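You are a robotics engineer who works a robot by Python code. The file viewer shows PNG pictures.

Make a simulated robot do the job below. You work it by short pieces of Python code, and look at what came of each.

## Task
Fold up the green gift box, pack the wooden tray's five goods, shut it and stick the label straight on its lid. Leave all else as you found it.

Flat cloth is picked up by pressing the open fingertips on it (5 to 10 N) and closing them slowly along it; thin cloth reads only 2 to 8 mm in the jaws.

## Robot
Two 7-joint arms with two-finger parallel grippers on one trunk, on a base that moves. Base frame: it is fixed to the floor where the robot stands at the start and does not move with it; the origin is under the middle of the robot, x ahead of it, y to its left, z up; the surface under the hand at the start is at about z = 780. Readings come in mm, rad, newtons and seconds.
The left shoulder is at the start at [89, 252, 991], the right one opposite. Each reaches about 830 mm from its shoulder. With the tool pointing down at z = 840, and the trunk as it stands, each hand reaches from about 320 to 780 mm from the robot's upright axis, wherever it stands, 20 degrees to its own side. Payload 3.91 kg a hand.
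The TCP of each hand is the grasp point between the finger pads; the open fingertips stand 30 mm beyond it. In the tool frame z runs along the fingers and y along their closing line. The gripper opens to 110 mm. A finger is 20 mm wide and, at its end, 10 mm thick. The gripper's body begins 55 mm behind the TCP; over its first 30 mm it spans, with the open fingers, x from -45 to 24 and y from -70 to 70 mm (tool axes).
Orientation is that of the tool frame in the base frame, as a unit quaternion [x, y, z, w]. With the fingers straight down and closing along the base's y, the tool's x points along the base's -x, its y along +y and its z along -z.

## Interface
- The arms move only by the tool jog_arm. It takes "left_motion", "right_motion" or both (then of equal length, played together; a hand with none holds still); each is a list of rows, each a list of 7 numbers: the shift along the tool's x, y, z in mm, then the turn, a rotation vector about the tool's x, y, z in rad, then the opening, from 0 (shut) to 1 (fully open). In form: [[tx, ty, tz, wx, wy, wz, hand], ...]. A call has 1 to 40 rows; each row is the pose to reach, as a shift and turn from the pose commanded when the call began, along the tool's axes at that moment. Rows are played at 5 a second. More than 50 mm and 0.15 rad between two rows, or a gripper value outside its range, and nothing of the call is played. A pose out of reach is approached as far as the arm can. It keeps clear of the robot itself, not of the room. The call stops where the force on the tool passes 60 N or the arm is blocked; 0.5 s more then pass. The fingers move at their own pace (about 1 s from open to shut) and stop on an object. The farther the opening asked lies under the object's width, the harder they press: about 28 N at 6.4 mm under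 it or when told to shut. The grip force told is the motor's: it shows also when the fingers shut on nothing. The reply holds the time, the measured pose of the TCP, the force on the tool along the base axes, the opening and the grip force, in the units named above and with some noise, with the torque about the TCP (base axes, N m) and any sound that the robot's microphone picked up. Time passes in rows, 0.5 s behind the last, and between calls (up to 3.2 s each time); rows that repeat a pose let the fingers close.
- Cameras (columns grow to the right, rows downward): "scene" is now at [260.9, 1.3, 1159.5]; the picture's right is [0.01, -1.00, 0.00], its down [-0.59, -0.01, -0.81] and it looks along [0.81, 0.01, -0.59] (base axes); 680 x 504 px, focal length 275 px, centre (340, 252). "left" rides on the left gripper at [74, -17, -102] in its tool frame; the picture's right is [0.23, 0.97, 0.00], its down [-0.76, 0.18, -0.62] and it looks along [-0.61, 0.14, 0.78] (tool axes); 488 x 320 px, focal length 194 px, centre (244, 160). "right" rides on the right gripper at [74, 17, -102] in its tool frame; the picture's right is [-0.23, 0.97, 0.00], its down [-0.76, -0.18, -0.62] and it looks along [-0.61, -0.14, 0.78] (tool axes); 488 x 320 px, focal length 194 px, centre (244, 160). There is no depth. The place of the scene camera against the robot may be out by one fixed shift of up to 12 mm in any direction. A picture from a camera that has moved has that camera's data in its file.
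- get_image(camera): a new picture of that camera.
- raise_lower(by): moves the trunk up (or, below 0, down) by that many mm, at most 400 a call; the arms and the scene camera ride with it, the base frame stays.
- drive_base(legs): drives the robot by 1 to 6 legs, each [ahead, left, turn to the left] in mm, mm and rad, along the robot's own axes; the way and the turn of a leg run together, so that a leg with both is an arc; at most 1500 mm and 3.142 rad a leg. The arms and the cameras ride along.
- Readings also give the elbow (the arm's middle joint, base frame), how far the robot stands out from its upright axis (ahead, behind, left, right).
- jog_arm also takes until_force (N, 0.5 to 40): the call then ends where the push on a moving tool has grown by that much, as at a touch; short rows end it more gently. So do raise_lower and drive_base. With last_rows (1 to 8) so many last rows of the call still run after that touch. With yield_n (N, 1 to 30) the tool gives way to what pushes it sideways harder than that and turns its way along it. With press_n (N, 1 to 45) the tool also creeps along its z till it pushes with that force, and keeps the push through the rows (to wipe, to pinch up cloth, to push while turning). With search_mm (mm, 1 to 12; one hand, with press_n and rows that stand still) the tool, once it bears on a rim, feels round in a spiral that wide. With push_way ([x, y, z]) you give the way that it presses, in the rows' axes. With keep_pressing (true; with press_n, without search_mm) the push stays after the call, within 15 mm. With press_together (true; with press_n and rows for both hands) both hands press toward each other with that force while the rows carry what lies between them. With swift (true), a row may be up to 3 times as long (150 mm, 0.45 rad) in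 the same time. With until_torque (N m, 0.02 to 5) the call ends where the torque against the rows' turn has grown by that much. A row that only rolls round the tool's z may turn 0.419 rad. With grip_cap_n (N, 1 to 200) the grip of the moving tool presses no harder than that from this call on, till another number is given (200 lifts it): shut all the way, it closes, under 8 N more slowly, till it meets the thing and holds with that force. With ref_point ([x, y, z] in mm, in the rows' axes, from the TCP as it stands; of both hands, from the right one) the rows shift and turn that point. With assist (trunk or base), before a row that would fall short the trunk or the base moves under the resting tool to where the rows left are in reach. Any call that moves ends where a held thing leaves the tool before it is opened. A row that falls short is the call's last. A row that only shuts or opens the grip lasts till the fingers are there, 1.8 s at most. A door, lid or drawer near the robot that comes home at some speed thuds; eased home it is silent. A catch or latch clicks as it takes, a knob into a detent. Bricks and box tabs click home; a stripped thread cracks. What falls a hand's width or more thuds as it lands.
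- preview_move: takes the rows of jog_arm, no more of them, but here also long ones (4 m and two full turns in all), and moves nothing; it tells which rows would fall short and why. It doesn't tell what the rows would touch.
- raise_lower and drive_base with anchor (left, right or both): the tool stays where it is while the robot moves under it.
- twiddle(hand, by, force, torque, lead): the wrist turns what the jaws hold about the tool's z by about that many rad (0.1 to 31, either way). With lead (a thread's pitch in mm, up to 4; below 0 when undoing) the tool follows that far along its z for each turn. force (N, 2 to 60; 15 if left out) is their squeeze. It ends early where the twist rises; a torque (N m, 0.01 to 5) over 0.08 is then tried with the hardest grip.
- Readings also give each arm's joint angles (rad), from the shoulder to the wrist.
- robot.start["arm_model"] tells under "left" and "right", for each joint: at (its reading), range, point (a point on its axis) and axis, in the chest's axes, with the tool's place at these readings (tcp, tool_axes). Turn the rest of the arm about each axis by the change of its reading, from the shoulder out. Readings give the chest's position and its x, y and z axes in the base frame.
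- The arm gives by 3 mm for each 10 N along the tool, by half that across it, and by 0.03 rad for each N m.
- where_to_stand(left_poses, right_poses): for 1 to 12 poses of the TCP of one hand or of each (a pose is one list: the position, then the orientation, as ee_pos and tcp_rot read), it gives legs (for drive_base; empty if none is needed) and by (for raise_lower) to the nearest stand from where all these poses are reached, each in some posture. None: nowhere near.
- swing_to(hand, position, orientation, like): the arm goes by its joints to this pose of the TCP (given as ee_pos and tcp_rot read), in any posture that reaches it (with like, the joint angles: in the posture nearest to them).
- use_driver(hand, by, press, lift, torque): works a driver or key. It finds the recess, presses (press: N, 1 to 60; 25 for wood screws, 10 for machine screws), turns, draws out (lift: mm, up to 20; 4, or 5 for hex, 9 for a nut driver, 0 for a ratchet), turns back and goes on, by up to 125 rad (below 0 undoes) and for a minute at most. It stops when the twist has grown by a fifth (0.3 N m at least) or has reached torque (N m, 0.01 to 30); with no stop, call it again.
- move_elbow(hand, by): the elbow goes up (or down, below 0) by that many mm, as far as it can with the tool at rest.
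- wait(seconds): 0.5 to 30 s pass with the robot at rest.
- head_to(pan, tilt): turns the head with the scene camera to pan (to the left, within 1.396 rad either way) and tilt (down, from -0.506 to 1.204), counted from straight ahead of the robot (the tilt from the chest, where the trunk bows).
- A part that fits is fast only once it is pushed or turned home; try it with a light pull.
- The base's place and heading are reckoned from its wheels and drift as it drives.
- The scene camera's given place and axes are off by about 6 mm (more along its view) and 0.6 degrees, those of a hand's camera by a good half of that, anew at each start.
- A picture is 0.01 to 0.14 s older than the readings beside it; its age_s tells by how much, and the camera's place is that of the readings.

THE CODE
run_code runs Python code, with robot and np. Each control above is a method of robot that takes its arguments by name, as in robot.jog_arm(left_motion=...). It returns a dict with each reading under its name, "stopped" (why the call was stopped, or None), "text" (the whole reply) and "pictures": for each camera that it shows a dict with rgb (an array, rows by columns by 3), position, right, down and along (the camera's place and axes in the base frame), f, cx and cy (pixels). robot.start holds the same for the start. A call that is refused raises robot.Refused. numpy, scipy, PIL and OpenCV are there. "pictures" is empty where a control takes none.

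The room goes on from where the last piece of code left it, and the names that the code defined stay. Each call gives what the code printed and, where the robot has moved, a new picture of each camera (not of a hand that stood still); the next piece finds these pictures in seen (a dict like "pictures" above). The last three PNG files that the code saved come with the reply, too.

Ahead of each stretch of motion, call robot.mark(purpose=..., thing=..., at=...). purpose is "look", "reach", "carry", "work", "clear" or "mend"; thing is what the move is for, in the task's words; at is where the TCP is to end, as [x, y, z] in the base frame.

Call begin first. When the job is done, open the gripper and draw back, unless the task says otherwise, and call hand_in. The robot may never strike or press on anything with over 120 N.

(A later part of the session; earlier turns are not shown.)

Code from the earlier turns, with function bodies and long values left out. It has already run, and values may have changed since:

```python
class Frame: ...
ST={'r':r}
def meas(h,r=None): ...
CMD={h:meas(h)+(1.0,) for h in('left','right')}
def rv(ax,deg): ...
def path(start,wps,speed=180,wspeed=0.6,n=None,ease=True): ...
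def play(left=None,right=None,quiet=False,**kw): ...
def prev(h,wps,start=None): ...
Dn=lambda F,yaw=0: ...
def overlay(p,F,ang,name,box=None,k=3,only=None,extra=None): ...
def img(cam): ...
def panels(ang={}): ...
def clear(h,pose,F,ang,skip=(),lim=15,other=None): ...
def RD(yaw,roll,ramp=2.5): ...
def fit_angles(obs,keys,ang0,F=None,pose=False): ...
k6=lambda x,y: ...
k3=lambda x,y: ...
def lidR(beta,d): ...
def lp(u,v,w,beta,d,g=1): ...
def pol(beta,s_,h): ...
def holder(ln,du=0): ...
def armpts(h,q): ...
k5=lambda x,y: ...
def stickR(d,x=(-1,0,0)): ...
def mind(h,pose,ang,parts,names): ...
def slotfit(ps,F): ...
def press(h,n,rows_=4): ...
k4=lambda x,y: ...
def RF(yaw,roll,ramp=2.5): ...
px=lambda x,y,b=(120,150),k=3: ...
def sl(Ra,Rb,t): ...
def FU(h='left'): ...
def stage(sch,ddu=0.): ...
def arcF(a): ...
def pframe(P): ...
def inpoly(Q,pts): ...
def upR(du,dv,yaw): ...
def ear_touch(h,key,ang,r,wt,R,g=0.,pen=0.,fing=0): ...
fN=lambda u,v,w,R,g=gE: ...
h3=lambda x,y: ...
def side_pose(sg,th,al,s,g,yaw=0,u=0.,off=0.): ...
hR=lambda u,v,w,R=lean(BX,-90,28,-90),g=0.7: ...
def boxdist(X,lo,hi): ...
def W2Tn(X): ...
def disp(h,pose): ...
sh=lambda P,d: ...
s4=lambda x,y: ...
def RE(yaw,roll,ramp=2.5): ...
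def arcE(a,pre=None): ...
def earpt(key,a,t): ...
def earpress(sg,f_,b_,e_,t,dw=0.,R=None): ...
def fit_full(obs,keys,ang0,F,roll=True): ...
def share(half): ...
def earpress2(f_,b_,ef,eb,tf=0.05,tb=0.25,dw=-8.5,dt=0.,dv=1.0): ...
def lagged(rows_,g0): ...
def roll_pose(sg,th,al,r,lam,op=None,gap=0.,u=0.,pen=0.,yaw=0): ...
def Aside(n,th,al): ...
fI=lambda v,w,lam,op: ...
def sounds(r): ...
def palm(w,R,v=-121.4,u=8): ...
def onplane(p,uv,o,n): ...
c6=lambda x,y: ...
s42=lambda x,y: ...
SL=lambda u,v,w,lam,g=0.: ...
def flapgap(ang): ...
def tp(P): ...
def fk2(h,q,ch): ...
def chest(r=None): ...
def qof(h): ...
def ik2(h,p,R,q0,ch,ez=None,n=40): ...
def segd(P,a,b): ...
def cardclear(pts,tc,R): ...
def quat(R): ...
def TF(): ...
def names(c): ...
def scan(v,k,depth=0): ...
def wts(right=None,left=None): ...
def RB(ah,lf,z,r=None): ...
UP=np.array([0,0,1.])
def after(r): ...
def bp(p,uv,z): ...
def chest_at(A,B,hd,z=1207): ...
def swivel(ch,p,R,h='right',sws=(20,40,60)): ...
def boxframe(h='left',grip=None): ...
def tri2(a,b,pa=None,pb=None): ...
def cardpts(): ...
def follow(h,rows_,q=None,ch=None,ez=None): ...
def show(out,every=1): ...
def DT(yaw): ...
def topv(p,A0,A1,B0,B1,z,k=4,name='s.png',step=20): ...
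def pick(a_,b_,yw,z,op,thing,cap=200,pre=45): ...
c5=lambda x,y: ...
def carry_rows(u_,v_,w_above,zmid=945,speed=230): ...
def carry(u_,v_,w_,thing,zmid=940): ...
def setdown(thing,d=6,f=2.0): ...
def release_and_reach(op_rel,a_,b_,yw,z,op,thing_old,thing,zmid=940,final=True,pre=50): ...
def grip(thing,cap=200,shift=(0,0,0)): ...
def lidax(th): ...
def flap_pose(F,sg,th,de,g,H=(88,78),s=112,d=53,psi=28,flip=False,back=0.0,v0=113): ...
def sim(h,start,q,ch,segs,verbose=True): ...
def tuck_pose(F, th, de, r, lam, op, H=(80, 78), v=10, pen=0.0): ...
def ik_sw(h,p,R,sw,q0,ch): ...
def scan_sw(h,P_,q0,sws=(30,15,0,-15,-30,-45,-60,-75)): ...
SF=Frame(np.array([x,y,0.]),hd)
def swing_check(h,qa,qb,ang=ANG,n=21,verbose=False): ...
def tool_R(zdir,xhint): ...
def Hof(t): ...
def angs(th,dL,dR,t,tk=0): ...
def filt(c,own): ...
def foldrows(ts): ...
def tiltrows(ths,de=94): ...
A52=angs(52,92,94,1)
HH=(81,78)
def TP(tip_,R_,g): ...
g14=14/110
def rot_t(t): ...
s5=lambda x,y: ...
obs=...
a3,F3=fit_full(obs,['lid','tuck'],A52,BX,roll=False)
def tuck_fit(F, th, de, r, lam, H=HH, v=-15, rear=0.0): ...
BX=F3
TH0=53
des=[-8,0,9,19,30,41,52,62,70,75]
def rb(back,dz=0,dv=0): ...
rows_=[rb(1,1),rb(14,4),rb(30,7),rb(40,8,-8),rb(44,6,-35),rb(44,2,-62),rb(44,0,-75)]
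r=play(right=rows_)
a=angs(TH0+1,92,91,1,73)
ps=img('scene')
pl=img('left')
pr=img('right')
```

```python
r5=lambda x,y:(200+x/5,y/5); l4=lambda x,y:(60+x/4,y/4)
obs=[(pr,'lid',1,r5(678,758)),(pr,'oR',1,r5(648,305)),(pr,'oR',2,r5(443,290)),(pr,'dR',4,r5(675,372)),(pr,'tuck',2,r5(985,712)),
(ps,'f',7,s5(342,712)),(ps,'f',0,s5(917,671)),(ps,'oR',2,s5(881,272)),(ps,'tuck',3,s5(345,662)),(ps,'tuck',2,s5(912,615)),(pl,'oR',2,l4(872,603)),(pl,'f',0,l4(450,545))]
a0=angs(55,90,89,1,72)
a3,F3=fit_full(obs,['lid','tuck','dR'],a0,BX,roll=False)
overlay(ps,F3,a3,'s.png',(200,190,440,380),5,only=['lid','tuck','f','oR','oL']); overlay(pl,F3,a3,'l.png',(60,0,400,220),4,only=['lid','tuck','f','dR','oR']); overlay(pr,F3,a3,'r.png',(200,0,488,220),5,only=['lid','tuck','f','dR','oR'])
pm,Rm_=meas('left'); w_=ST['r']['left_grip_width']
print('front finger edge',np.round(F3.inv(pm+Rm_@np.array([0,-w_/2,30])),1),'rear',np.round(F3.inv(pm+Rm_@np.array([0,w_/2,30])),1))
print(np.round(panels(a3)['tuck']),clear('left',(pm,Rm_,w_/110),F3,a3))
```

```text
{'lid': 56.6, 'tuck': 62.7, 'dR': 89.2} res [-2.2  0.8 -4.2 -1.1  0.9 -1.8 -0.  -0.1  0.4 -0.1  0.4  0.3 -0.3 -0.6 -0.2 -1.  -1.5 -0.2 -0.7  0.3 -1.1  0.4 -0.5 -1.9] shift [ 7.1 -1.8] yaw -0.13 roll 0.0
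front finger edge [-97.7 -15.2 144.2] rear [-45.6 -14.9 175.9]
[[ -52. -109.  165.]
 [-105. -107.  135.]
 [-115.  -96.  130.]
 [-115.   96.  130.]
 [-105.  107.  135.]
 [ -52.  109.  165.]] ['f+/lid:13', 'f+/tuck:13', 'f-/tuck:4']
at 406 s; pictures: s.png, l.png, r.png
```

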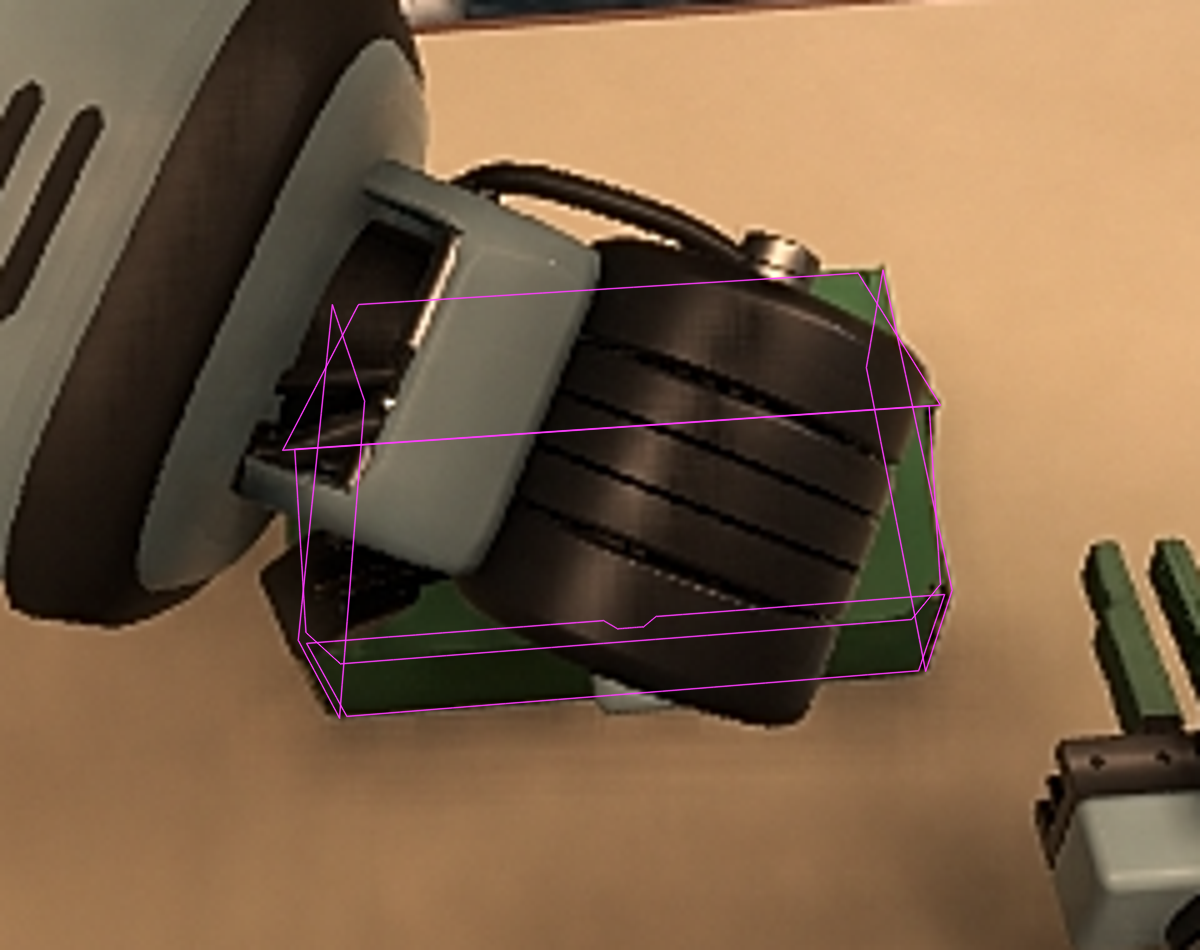

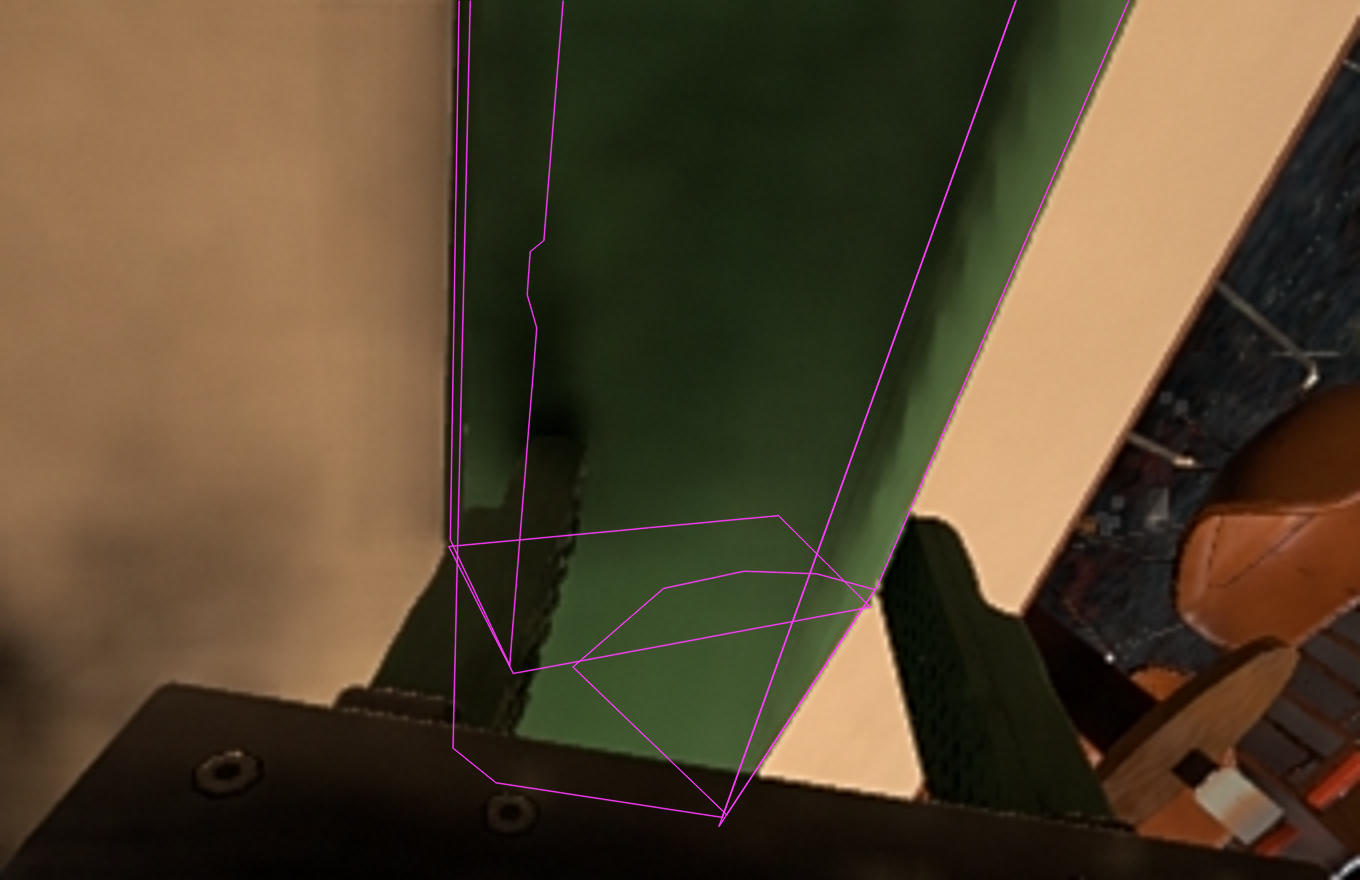

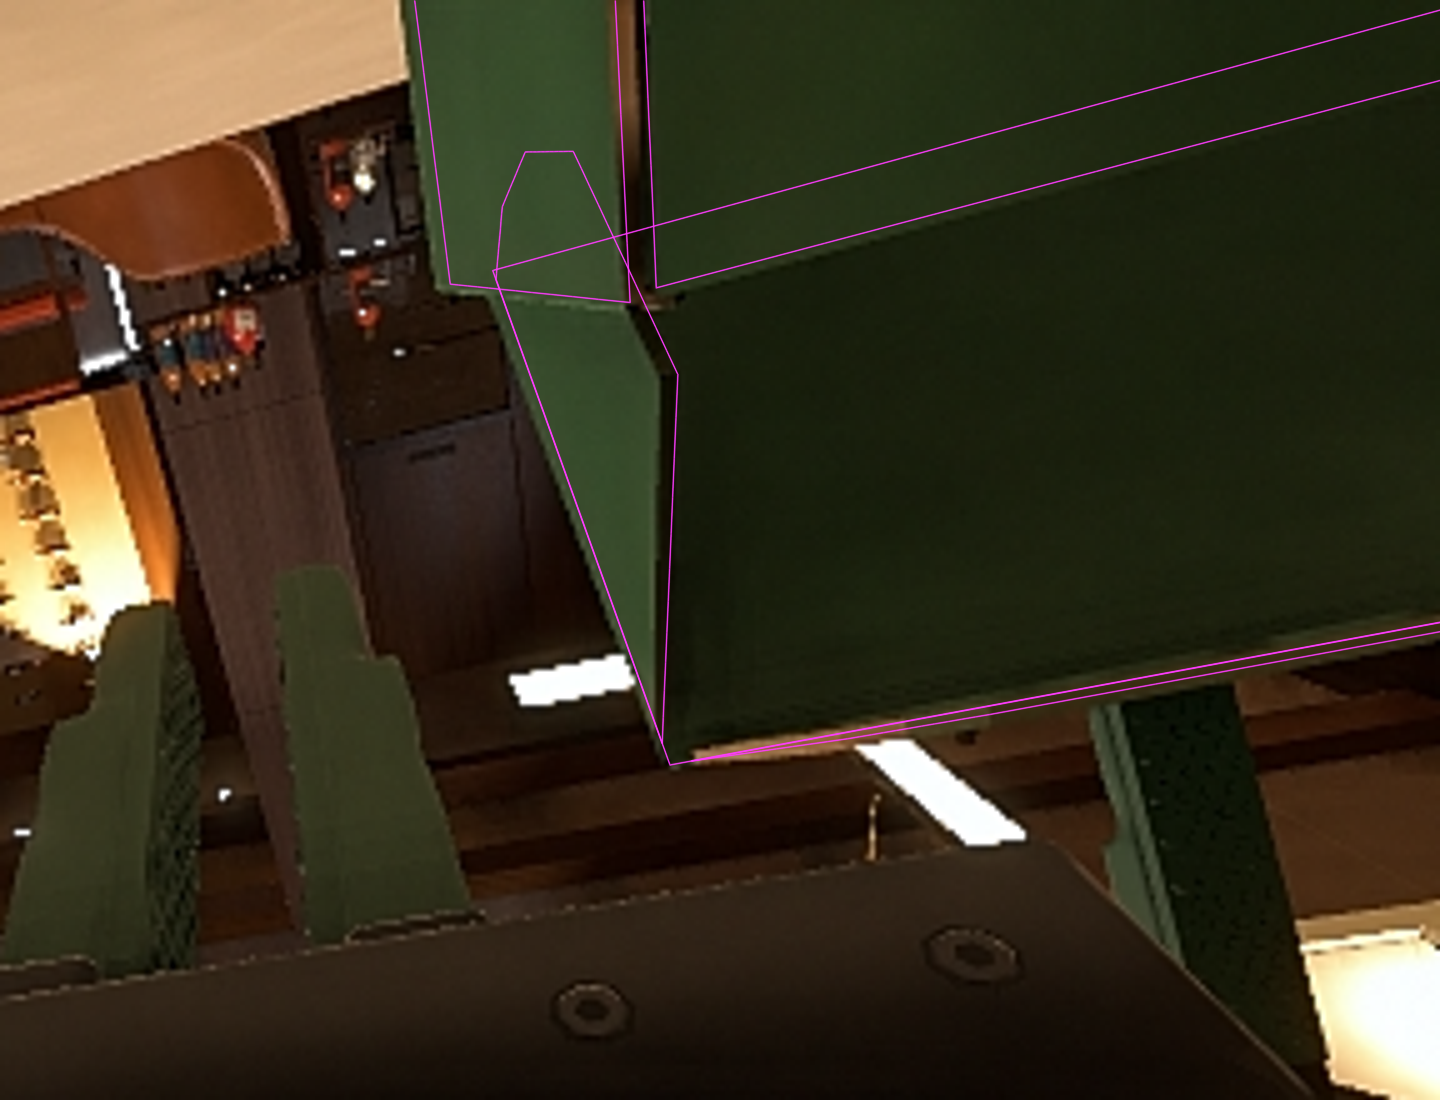

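```python
BX=F3; HH=(80.3,78)
sch=[(56.8,67,53),(57,75,53),(57.3,83,52),(57.6,91,51),(58,98,50),(58.3,104,49),(58.5,108,48.5)]
rows_=[]
for th_,de,r_ in sch:
    op=tuck_fit(BX,th_,de,r_,32,H=HH,rear=0.5); o_=min(op[0],59) if de>70 else 59
    P_=tuck_pose(BX,th_,de,r_,32,o_,H=HH,v=-15); rows_.append(P_)
    print(th_,de,op,np.round(BX.inv(P_[0]),1),clear('left',P_,BX,angs(th_,90,89,1,de),lim=12))
print(np.round(BX.inv(CMD['left'][0]),1),np.round(BX.inv(meas('left')[0]),1))
robot.mark(purpose='work',thing='tuck flap of the lid',at=[float(x) for x in rows_[-1][0]])
r=play(left=rows_); print(FU('left'),sounds(r))
a=angs(58.5,90,89,1,108)
ps=img('scene'); pl=img('left'); pr=img('right'); overlay(ps,BX,a,'s.png',(200,190,440,380),5,only=['lid','tuck','f','oR','oL']); overlay(pl,BX,a,'l.png',(60,0,400,220),4,only=['lid','tuck','f','dR','oR']); overlay(pr,BX,a,'r.png',(200,0,488,220),5,only=['lid','tuck','f','dR','oR'])
```

```text
56.8 67 (np.float64(56.0), 158, np.float64(0.5)) [-88.2 -15.  178.2] ['f+/lid:6', 'f+/tuck:6', 'f-/tuck:2']
57 75 (np.float64(59.0), 149, np.float64(0.4)) [-84.1 -15.  171.5] ['f+/lid:3', 'f+/tuck:7', 'f-/tuck:2']
57.3 83 (np.float64(60.0), 141, np.float64(0.4)) [-78.7 -15.  166. ] ['f+/lid:3', 'f+/tuck:9', 'f-/tuck:3']
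57.6 91 (np.float64(60.0), 134, np.float64(0.6)) [-72.7 -15.  161.5] ['f+/lid:3', 'f-/tuck:3']
58 98 (np.float64(59.0), 128, np.float64(0.7)) [-67.2 -15.  158.1] ['f+/lid:3', 'f-/tuck:2']
58.3 104 (np.float64(57.0), 123, np.float64(0.5)) [-63.1 -15.  155.6] ['f+/lid:3', 'f-/tuck:2']
58.5 108 (np.float64(56.0), 120, np.float64(0.7)) [-60.3 -15.  154.3] ['f+/lid:3', 'f-/tuck:2']
[-84.8 -15.4 184.6] [-87.2 -15.  185.7]
  !! off left 2.6 0.013
 left: tcp[-59.8 -13.3 156.2] tip[-44.2 -13.4 130.6] F[-1.5  0.4  1.8] T[-0.02, 0.09, 0.04] w55.9 g0.1 q[1.93, 0.14, -1.91, 1.98, 0.92, -1.44, 0.4] elbT[ 205.7 1419.6 1199.7]
[-1.5  0.4  1.8] []
at 408 s; pictures: scene, left, s.png, l.png, r.png
```

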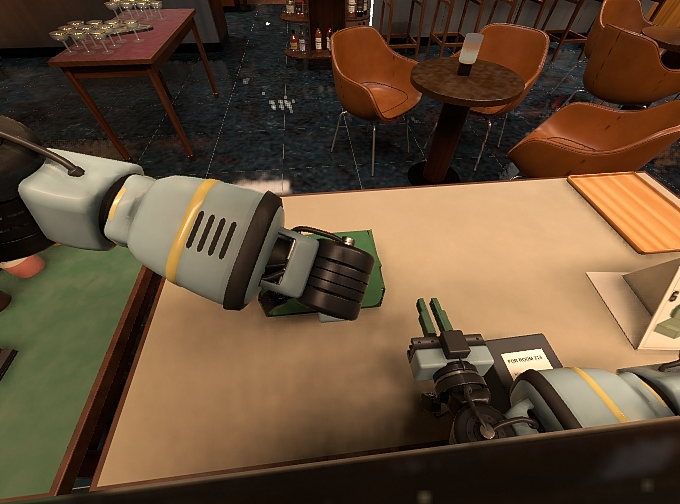

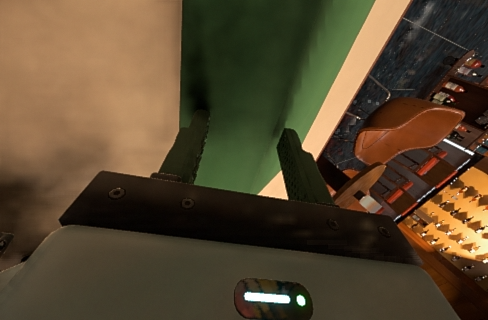

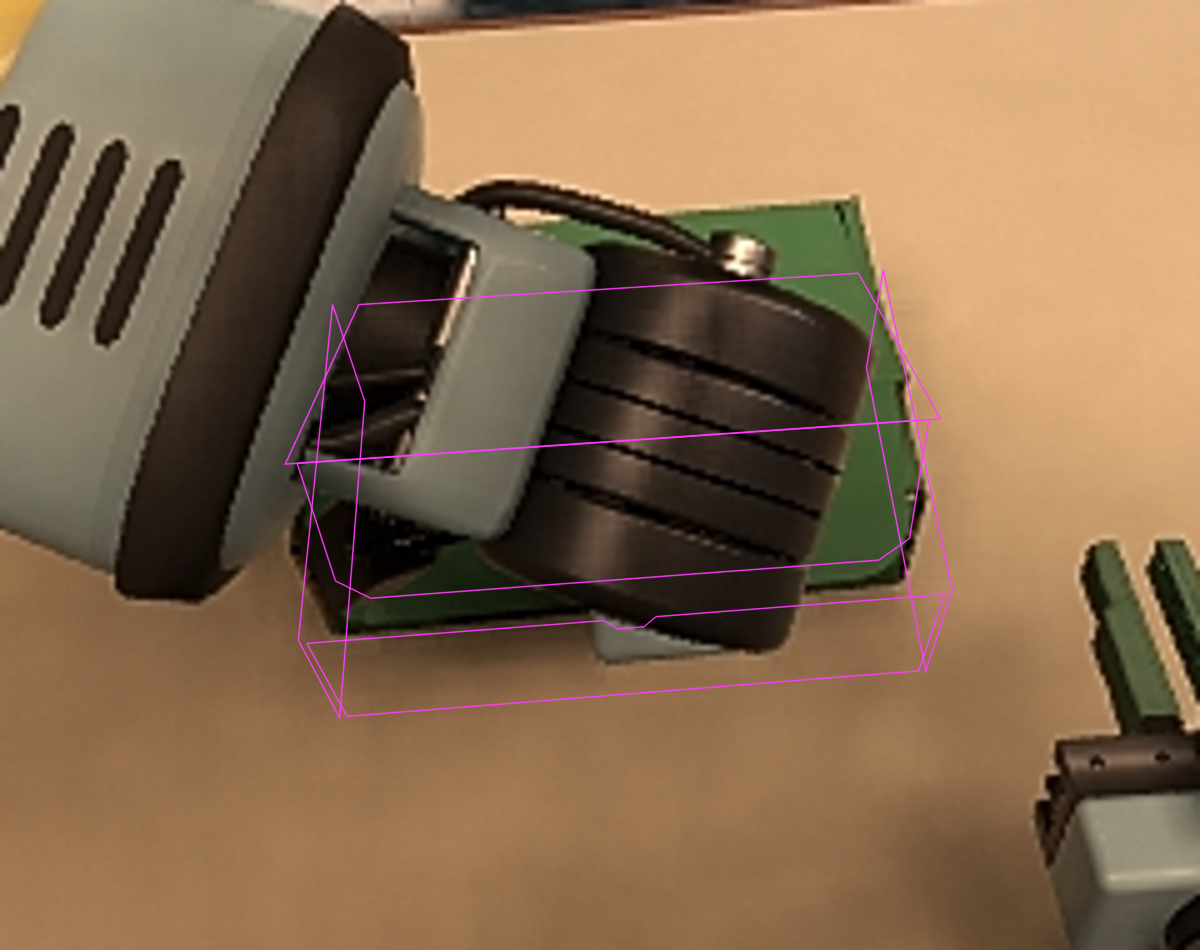

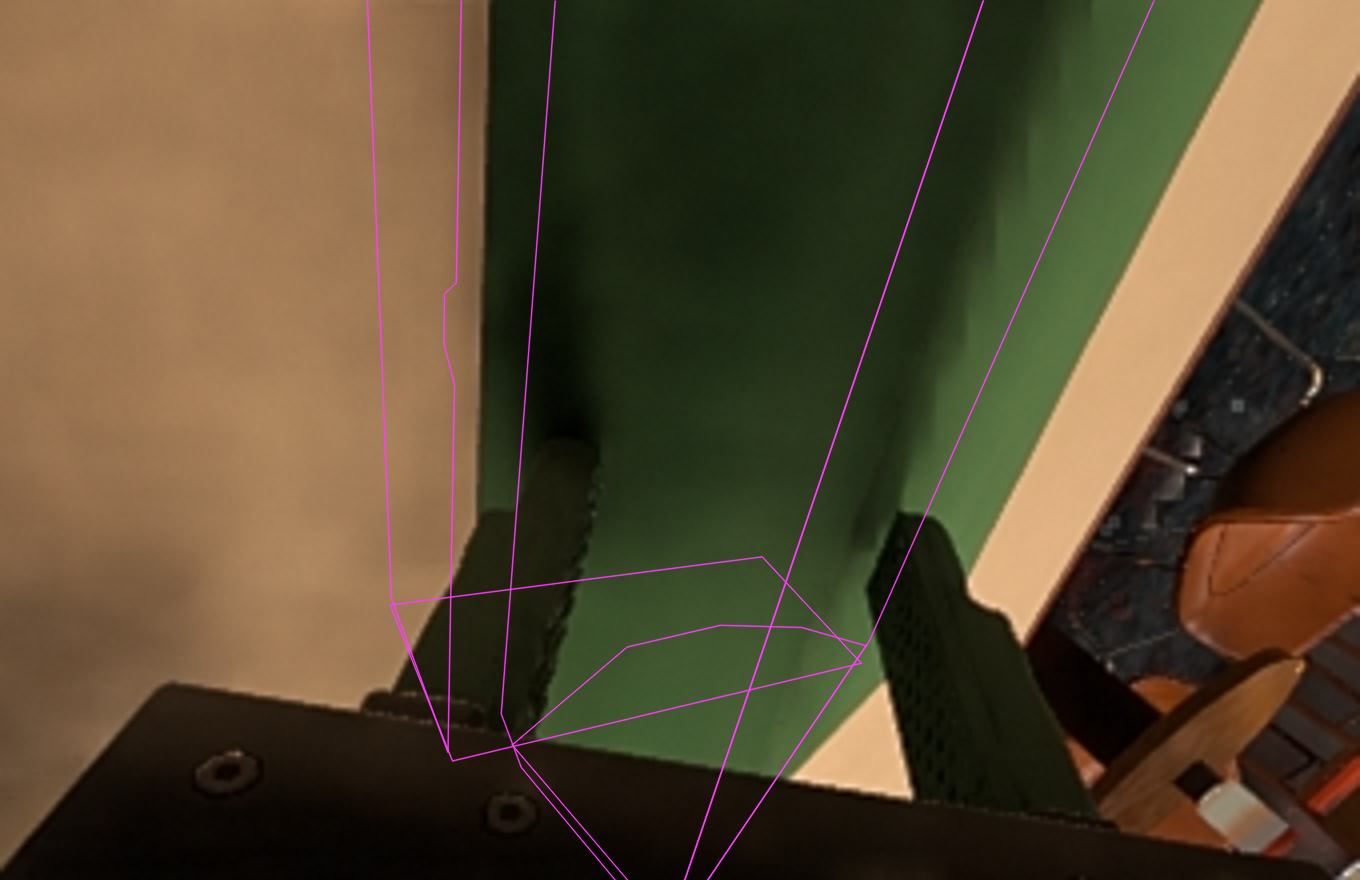

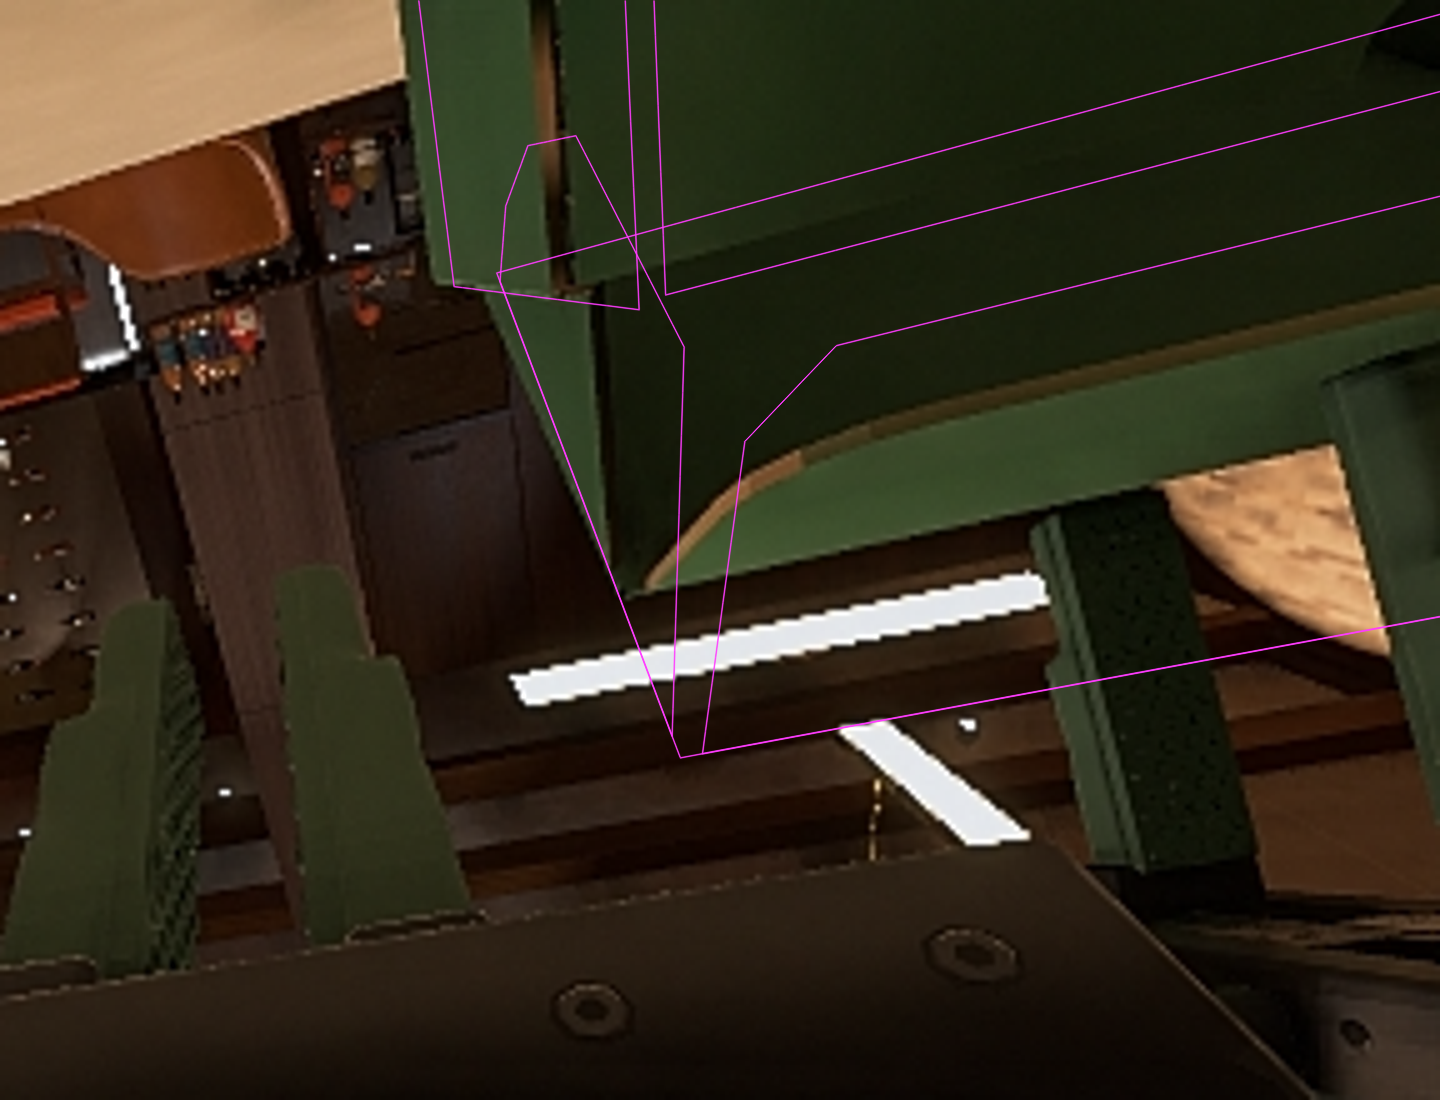

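```python
obs=[(pr,'lid',1,r5(628,592)),(pr,'oR',1,r5(575,292)),(pr,'oR',2,r5(440,283)),(pr,'tuck',2,r5(850,430)),
(ps,'f',7,s5(342,628)),(ps,'f',0,s5(900,580)),(ps,'oR',2,s5(855,201)),(ps,'lid',1,s5(905,382)),(ps,'tuck',2,s5(880,578))]
a0=angs(66,90,89,1,62); Fg=Frame(BX.p(38,0,0),BX.yaw)
a3,F3=fit_full(obs,['lid','tuck'],a0,Fg,roll=False)
print(np.round(BX.inv(F3.o)),np.round(SF.inv(F3.o)))
overlay(ps,F3,a3,'s.png',(200,190,440,380),5,only=['lid','tuck','f','oR','oL']); overlay(pl,F3,a3,'l.png',(60,0,400,220),4,only=['lid','tuck','f','dR','oR']); overlay(pr,F3,a3,'r.png',(200,0,488,220),5,only=['lid','tuck','f','dR','oR'])
pm,Rm_=meas('left'); w_=ST['r']['left_grip_width']
print('front finger edge',np.round(F3.inv(pm+Rm_@np.array([0,-w_/2,30])),1),'rear',np.round(F3.inv(pm+Rm_@np.array([0,w_/2,30])),1))
print(np.round(panels(a3)['tuck']),clear('left',(pm,Rm_,w_/110),F3,a3))
```

```text
{'lid': 67.4, 'tuck': 54.8} res [ 0.   0.4 -2.3  0.5  0.7 -1.1  6.3 -0.3  1.1  0.1 -0.9 -0.4  0.4 -0.5  0.8 -0.7  0.6 -0.4] shift [2.7 2.6] yaw 1.0 roll 0.0
[41.  3.  0.] [521.   2. 780.]
front finger edge [-109.   -14.2  116. ] rear [-61.3 -14.7 145.1]
[[ -66. -109.  139.]
 [-118. -107.  106.]
 [-127.  -96.  100.]
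 [-127.   96.  100.]
 [-118.  107.  106.]
 [ -66.  109.  139.]] ['f+/lid:8', 'f+/tuck:8', 'f-/tuck:4']
at 408 s; pictures: s.png, l.png, r.png
```

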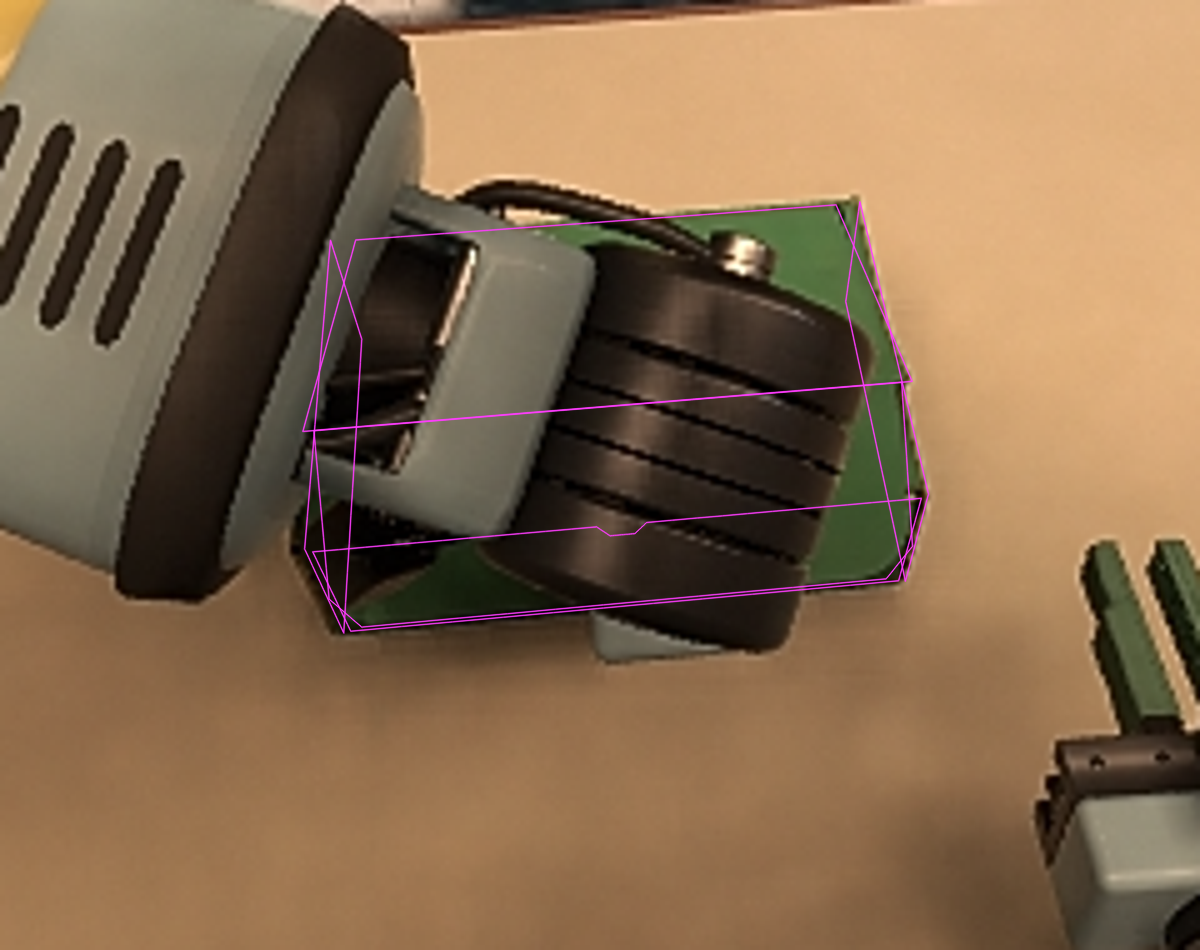

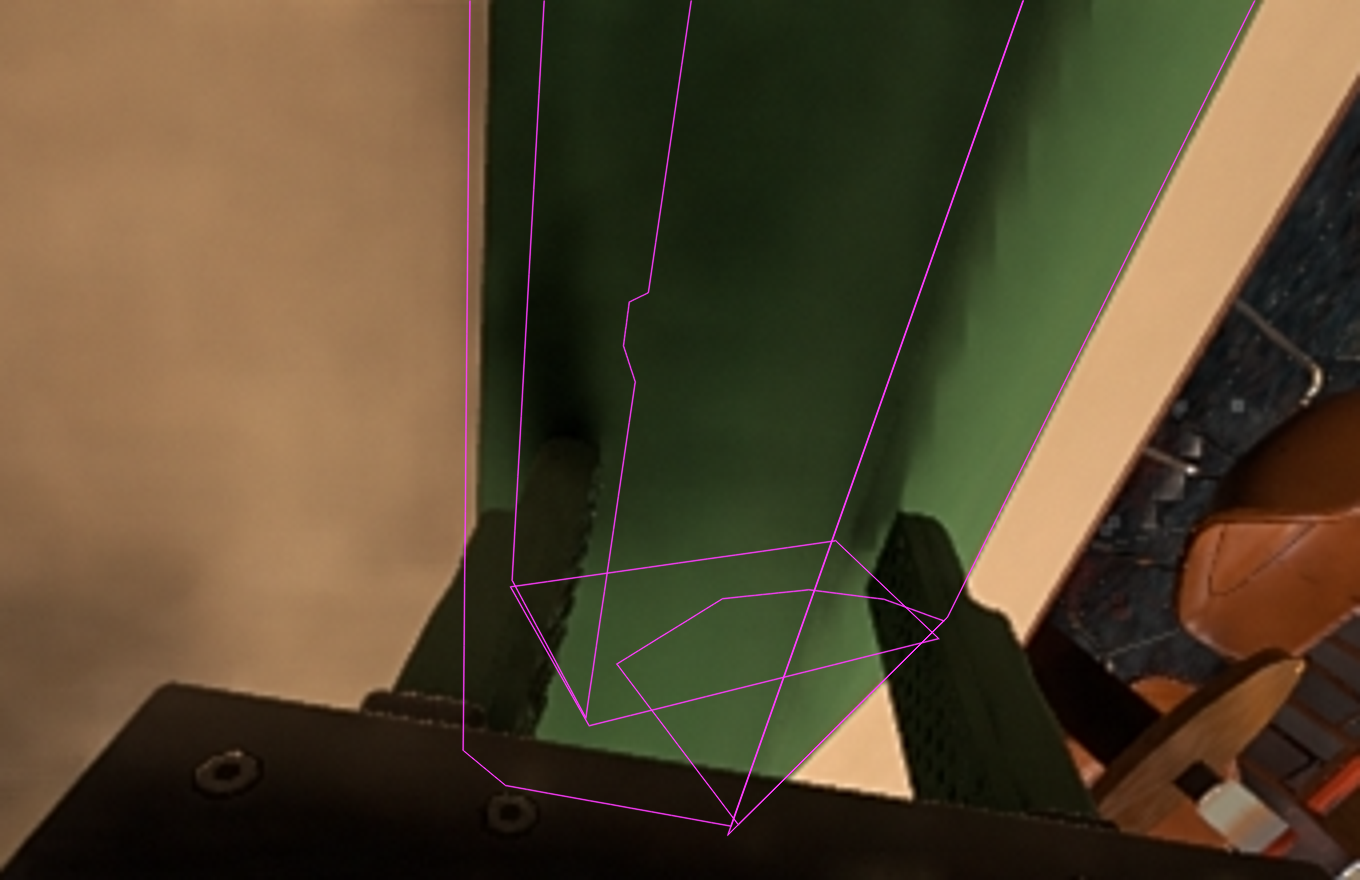

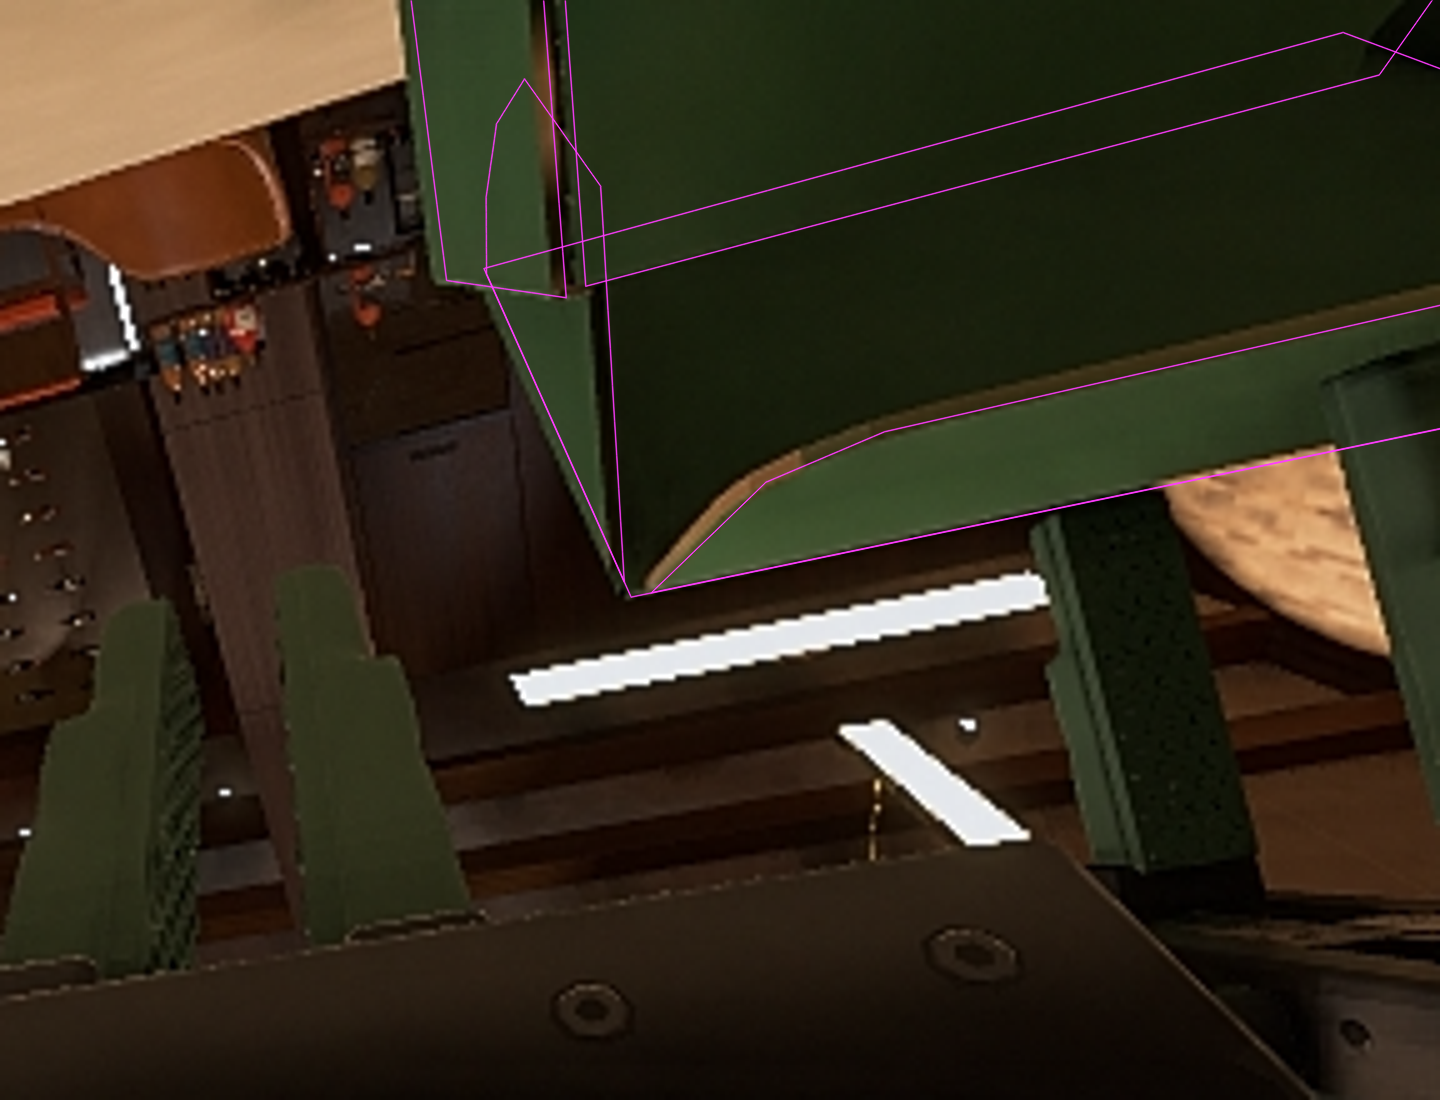

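```python
BX=F3; A67=a3; ch=chest(); RBx=Dn(BX,0)
R0_=CMD['right'][1]; Rh=rv(BX.d(1,0,0),6)@RBx
print(np.round(BX.inv(CMD['right'][0]+30*R0_[:,2])), np.round(BX.R.T@Rh,2))
def rot_t(t): return sl(R0_,Rh,t)
g100=100/110
Hold=TP((98,-56,48),Rh,g100)
wps=[TP((-75,-215,118),rot_t(0.15),g14),TP((10,-222,125),rot_t(0.55),0.3),TP((85,-185,128),rot_t(0.92),0.7),TP((108,-95,112),Rh,g100),TP((106,-57,85),Rh,g100),TP((102,-56,55),Rh,g100)]
rows_=list(path(CMD['right'],wps,190,0.65)); o_=follow('right',rows_)
PLh=(*meas('left'),56/110)
for P_,x in zip(rows_,o_): print(np.round(BX.inv(P_[0]+30*P_[1][:,2])),np.round(x[0],1),round(x[1]),min(x[4]),clear('right',P_,BX,A67,lim=22,other=None),round(disp('right',P_)) if np.isscalar(disp('right',P_)) else disp('right',P_))
prev('right',rows_+[Hold])
```

```text
[-134. -185.  111.] [[-1.   0.  -0. ]
 [-0.   1.   0.1]
 [ 0.   0.1 -1. ]]
[-114. -197.  113.] [ 1.1  0.9 -1.8  2.3 -0.7 -1.6  1.8] 0 188 [] 35
[ -92. -209.  116.] [ 1.1  1.  -1.7  2.4 -0.6 -1.5  1.8] 0 188 [] 46
[ -71. -216.  118.] [ 1.2  1.  -1.7  2.3 -0.4 -1.4  1.7] 0 188 [] 61
[ -52. -220.  120.] [ 1.3  1.  -1.6  2.3 -0.2 -1.3  1.7] 0 187 [] 58
[ -33. -223.  122.] [ 1.4  1.  -1.6  2.3  0.1 -1.3  1.6] 0 187 [] 65
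[ -15. -225.  124.] [ 1.4  1.  -1.5  2.2  0.3 -1.2  1.5] 0 186 [] 83
[   3. -223.  125.] [ 1.5  0.9 -1.5  2.1  0.6 -1.2  1.4] 0 185 [] 109
[  23. -218.  126.] [ 1.6  0.9 -1.5  2.   0.8 -1.2  1.2] 0 185 [] 140
[  45. -210.  127.] [ 1.7  0.8 -1.5  1.8  1.1 -1.2  1.1] 0 190 [] 176
[  65. -199.  128.] [ 1.7  0.7 -1.5  1.6  1.2 -1.3  0.9] 0 203 [] 212
[  82. -187.  128.] [ 1.7  0.6 -1.5  1.3  1.4 -1.3  0.8] 0 227 [] 247
[  97. -165.  126.] [ 1.7  0.4 -1.5  1.1  1.4 -1.4  0.7] 0 255 [] 272
[ 106. -127.  120.] [ 1.7  0.3 -1.5  1.   1.5 -1.4  0.7] 0 294 [] 296
[108. -94. 112.] [ 1.7  0.2 -1.5  0.8  1.5 -1.4  0.6] 0 331 [] 314
[107. -65.  97.] [ 1.7  0.1 -1.5  0.7  1.5 -1.4  0.6] 0 357 ['f-/b:21', 'f-/lid:22', 'f-/oR:20'] 322
[105. -56.  78.] [ 1.7  0.  -1.5  0.7  1.5 -1.4  0.6] 0 369 ['f+/b:16', 'f-/b:16', 'f+/lid:16', 'f-/lid:16', 'f-/ebR:16', 'f-/oR:17', 'f-/sR:18', 'f-/iR:18', 'f-/dR:19'] 319
[102. -56.  55.] [ 1.6  0.  -1.5  0.6  1.5 -1.3  0.6] 0 371 ['f+/b:12', 'f-/b:11', 'f+/lid:12', 'f-/lid:12', 'f-/ebR:11', 'f-/oR:11', 'f-/sR:13', 'f-/iR:15', 'f-/dR:16'] 309
right every row is in reach
at 408 s; pictures: scene
```

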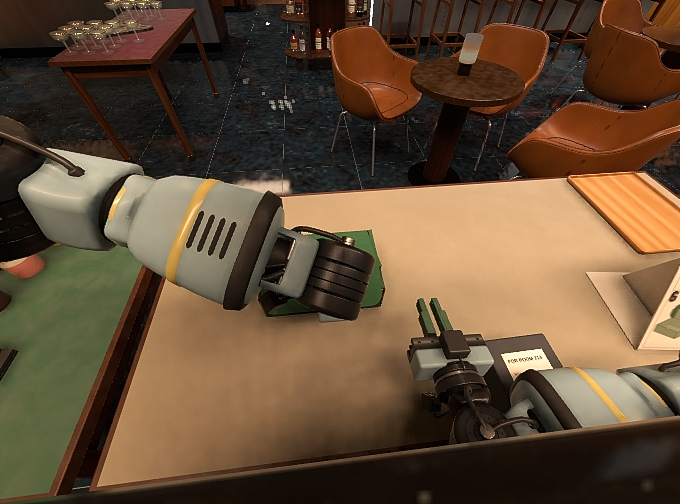

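```python
import inspect
print(len(rows_))
for p in rows_: print(np.round(BX.inv(p[0]) if hasattr(BX,'inv') else p[0],0), round(p[2],2))
print(A67)
```

```text
17
[-143. -196.  121.] 0.13
[-120. -209.  126.] 0.13
[ -98. -216.  130.] 0.13
[ -78. -220.  135.] 0.17
[ -57. -224.  140.] 0.2
[ -37. -226.  144.] 0.24
[ -16. -225.  148.] 0.28
[   8. -220.  151.] 0.37
[  33. -212.  154.] 0.47
[  57. -202.  157.] 0.58
[  78. -190.  158.] 0.68
[  94. -168.  156.] 0.77
[ 105. -130.  150.] 0.84
[108. -97. 141.] 0.91
[107. -68. 127.] 0.91
[105. -59. 107.] 0.91
[102. -59.  85.] 0.91
{'b': 90.0, 'lid': np.float64(67.40032682078693), 'dL': 90, 'iL': 180, 'f': np.float64(88.83302709752056), 'dR': 89, 'efL': 90, 'ebL': 90, 'oL': 90, 'efR': 90, 'ebR': 90, 'oR': 90, 'iR': 180, 'tuck': np.float64(54.770854939793544)}
at 408 s; pictures: none, as the robot has not moved
```

```python
print(np.round(BX.inv(Hold[0]),1), np.round(BX.R.T@Hold[1],2), Hold[2])
print(np.round(BX.inv(rows_[-1][0]+30*rows_[-1][1][:,2]),1))
for h in ('left','right'):
    print(h, np.round(BX.inv(CMD[h][0]),1), np.round(BX.R.T@CMD[h][1],2), CMD[h][2])
ps=img('scene'); pl=img('left'); pr=img('right')
overlay(ps,BX,A67,'s.png',box=(200,150,520,400),k=3,only=['lid','tuck','f','b','oL','oR'])
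overlay(pl,BX,A67,'l.png',k=2,only=['lid','tuck','f','b','oL','oR'])
overlay(pr,BX,A67,'r.png',k=2,only=['lid','tuck','f','b','oL','oR'])
```

```text
[ 98.  -59.1  77.8] [[-1.   0.  -0. ]
 [-0.   1.   0.1]
 [ 0.   0.1 -1. ]] 0.9090909090909091
[102. -56.  55.]
left [-100.8  -14.2  156.2] [[ 0.   0.8  0.5]
 [ 1.  -0.  -0. ]
 [-0.   0.5 -0.8]] 0.509090909090909
right [-163.4 -184.6  116.2] [[-0.2  0.   1. ]
 [ 0.   1.  -0. ]
 [-1.   0.  -0.2]] 0.12727272727272726
at 408 s; pictures: s.png, l.png, r.png
```

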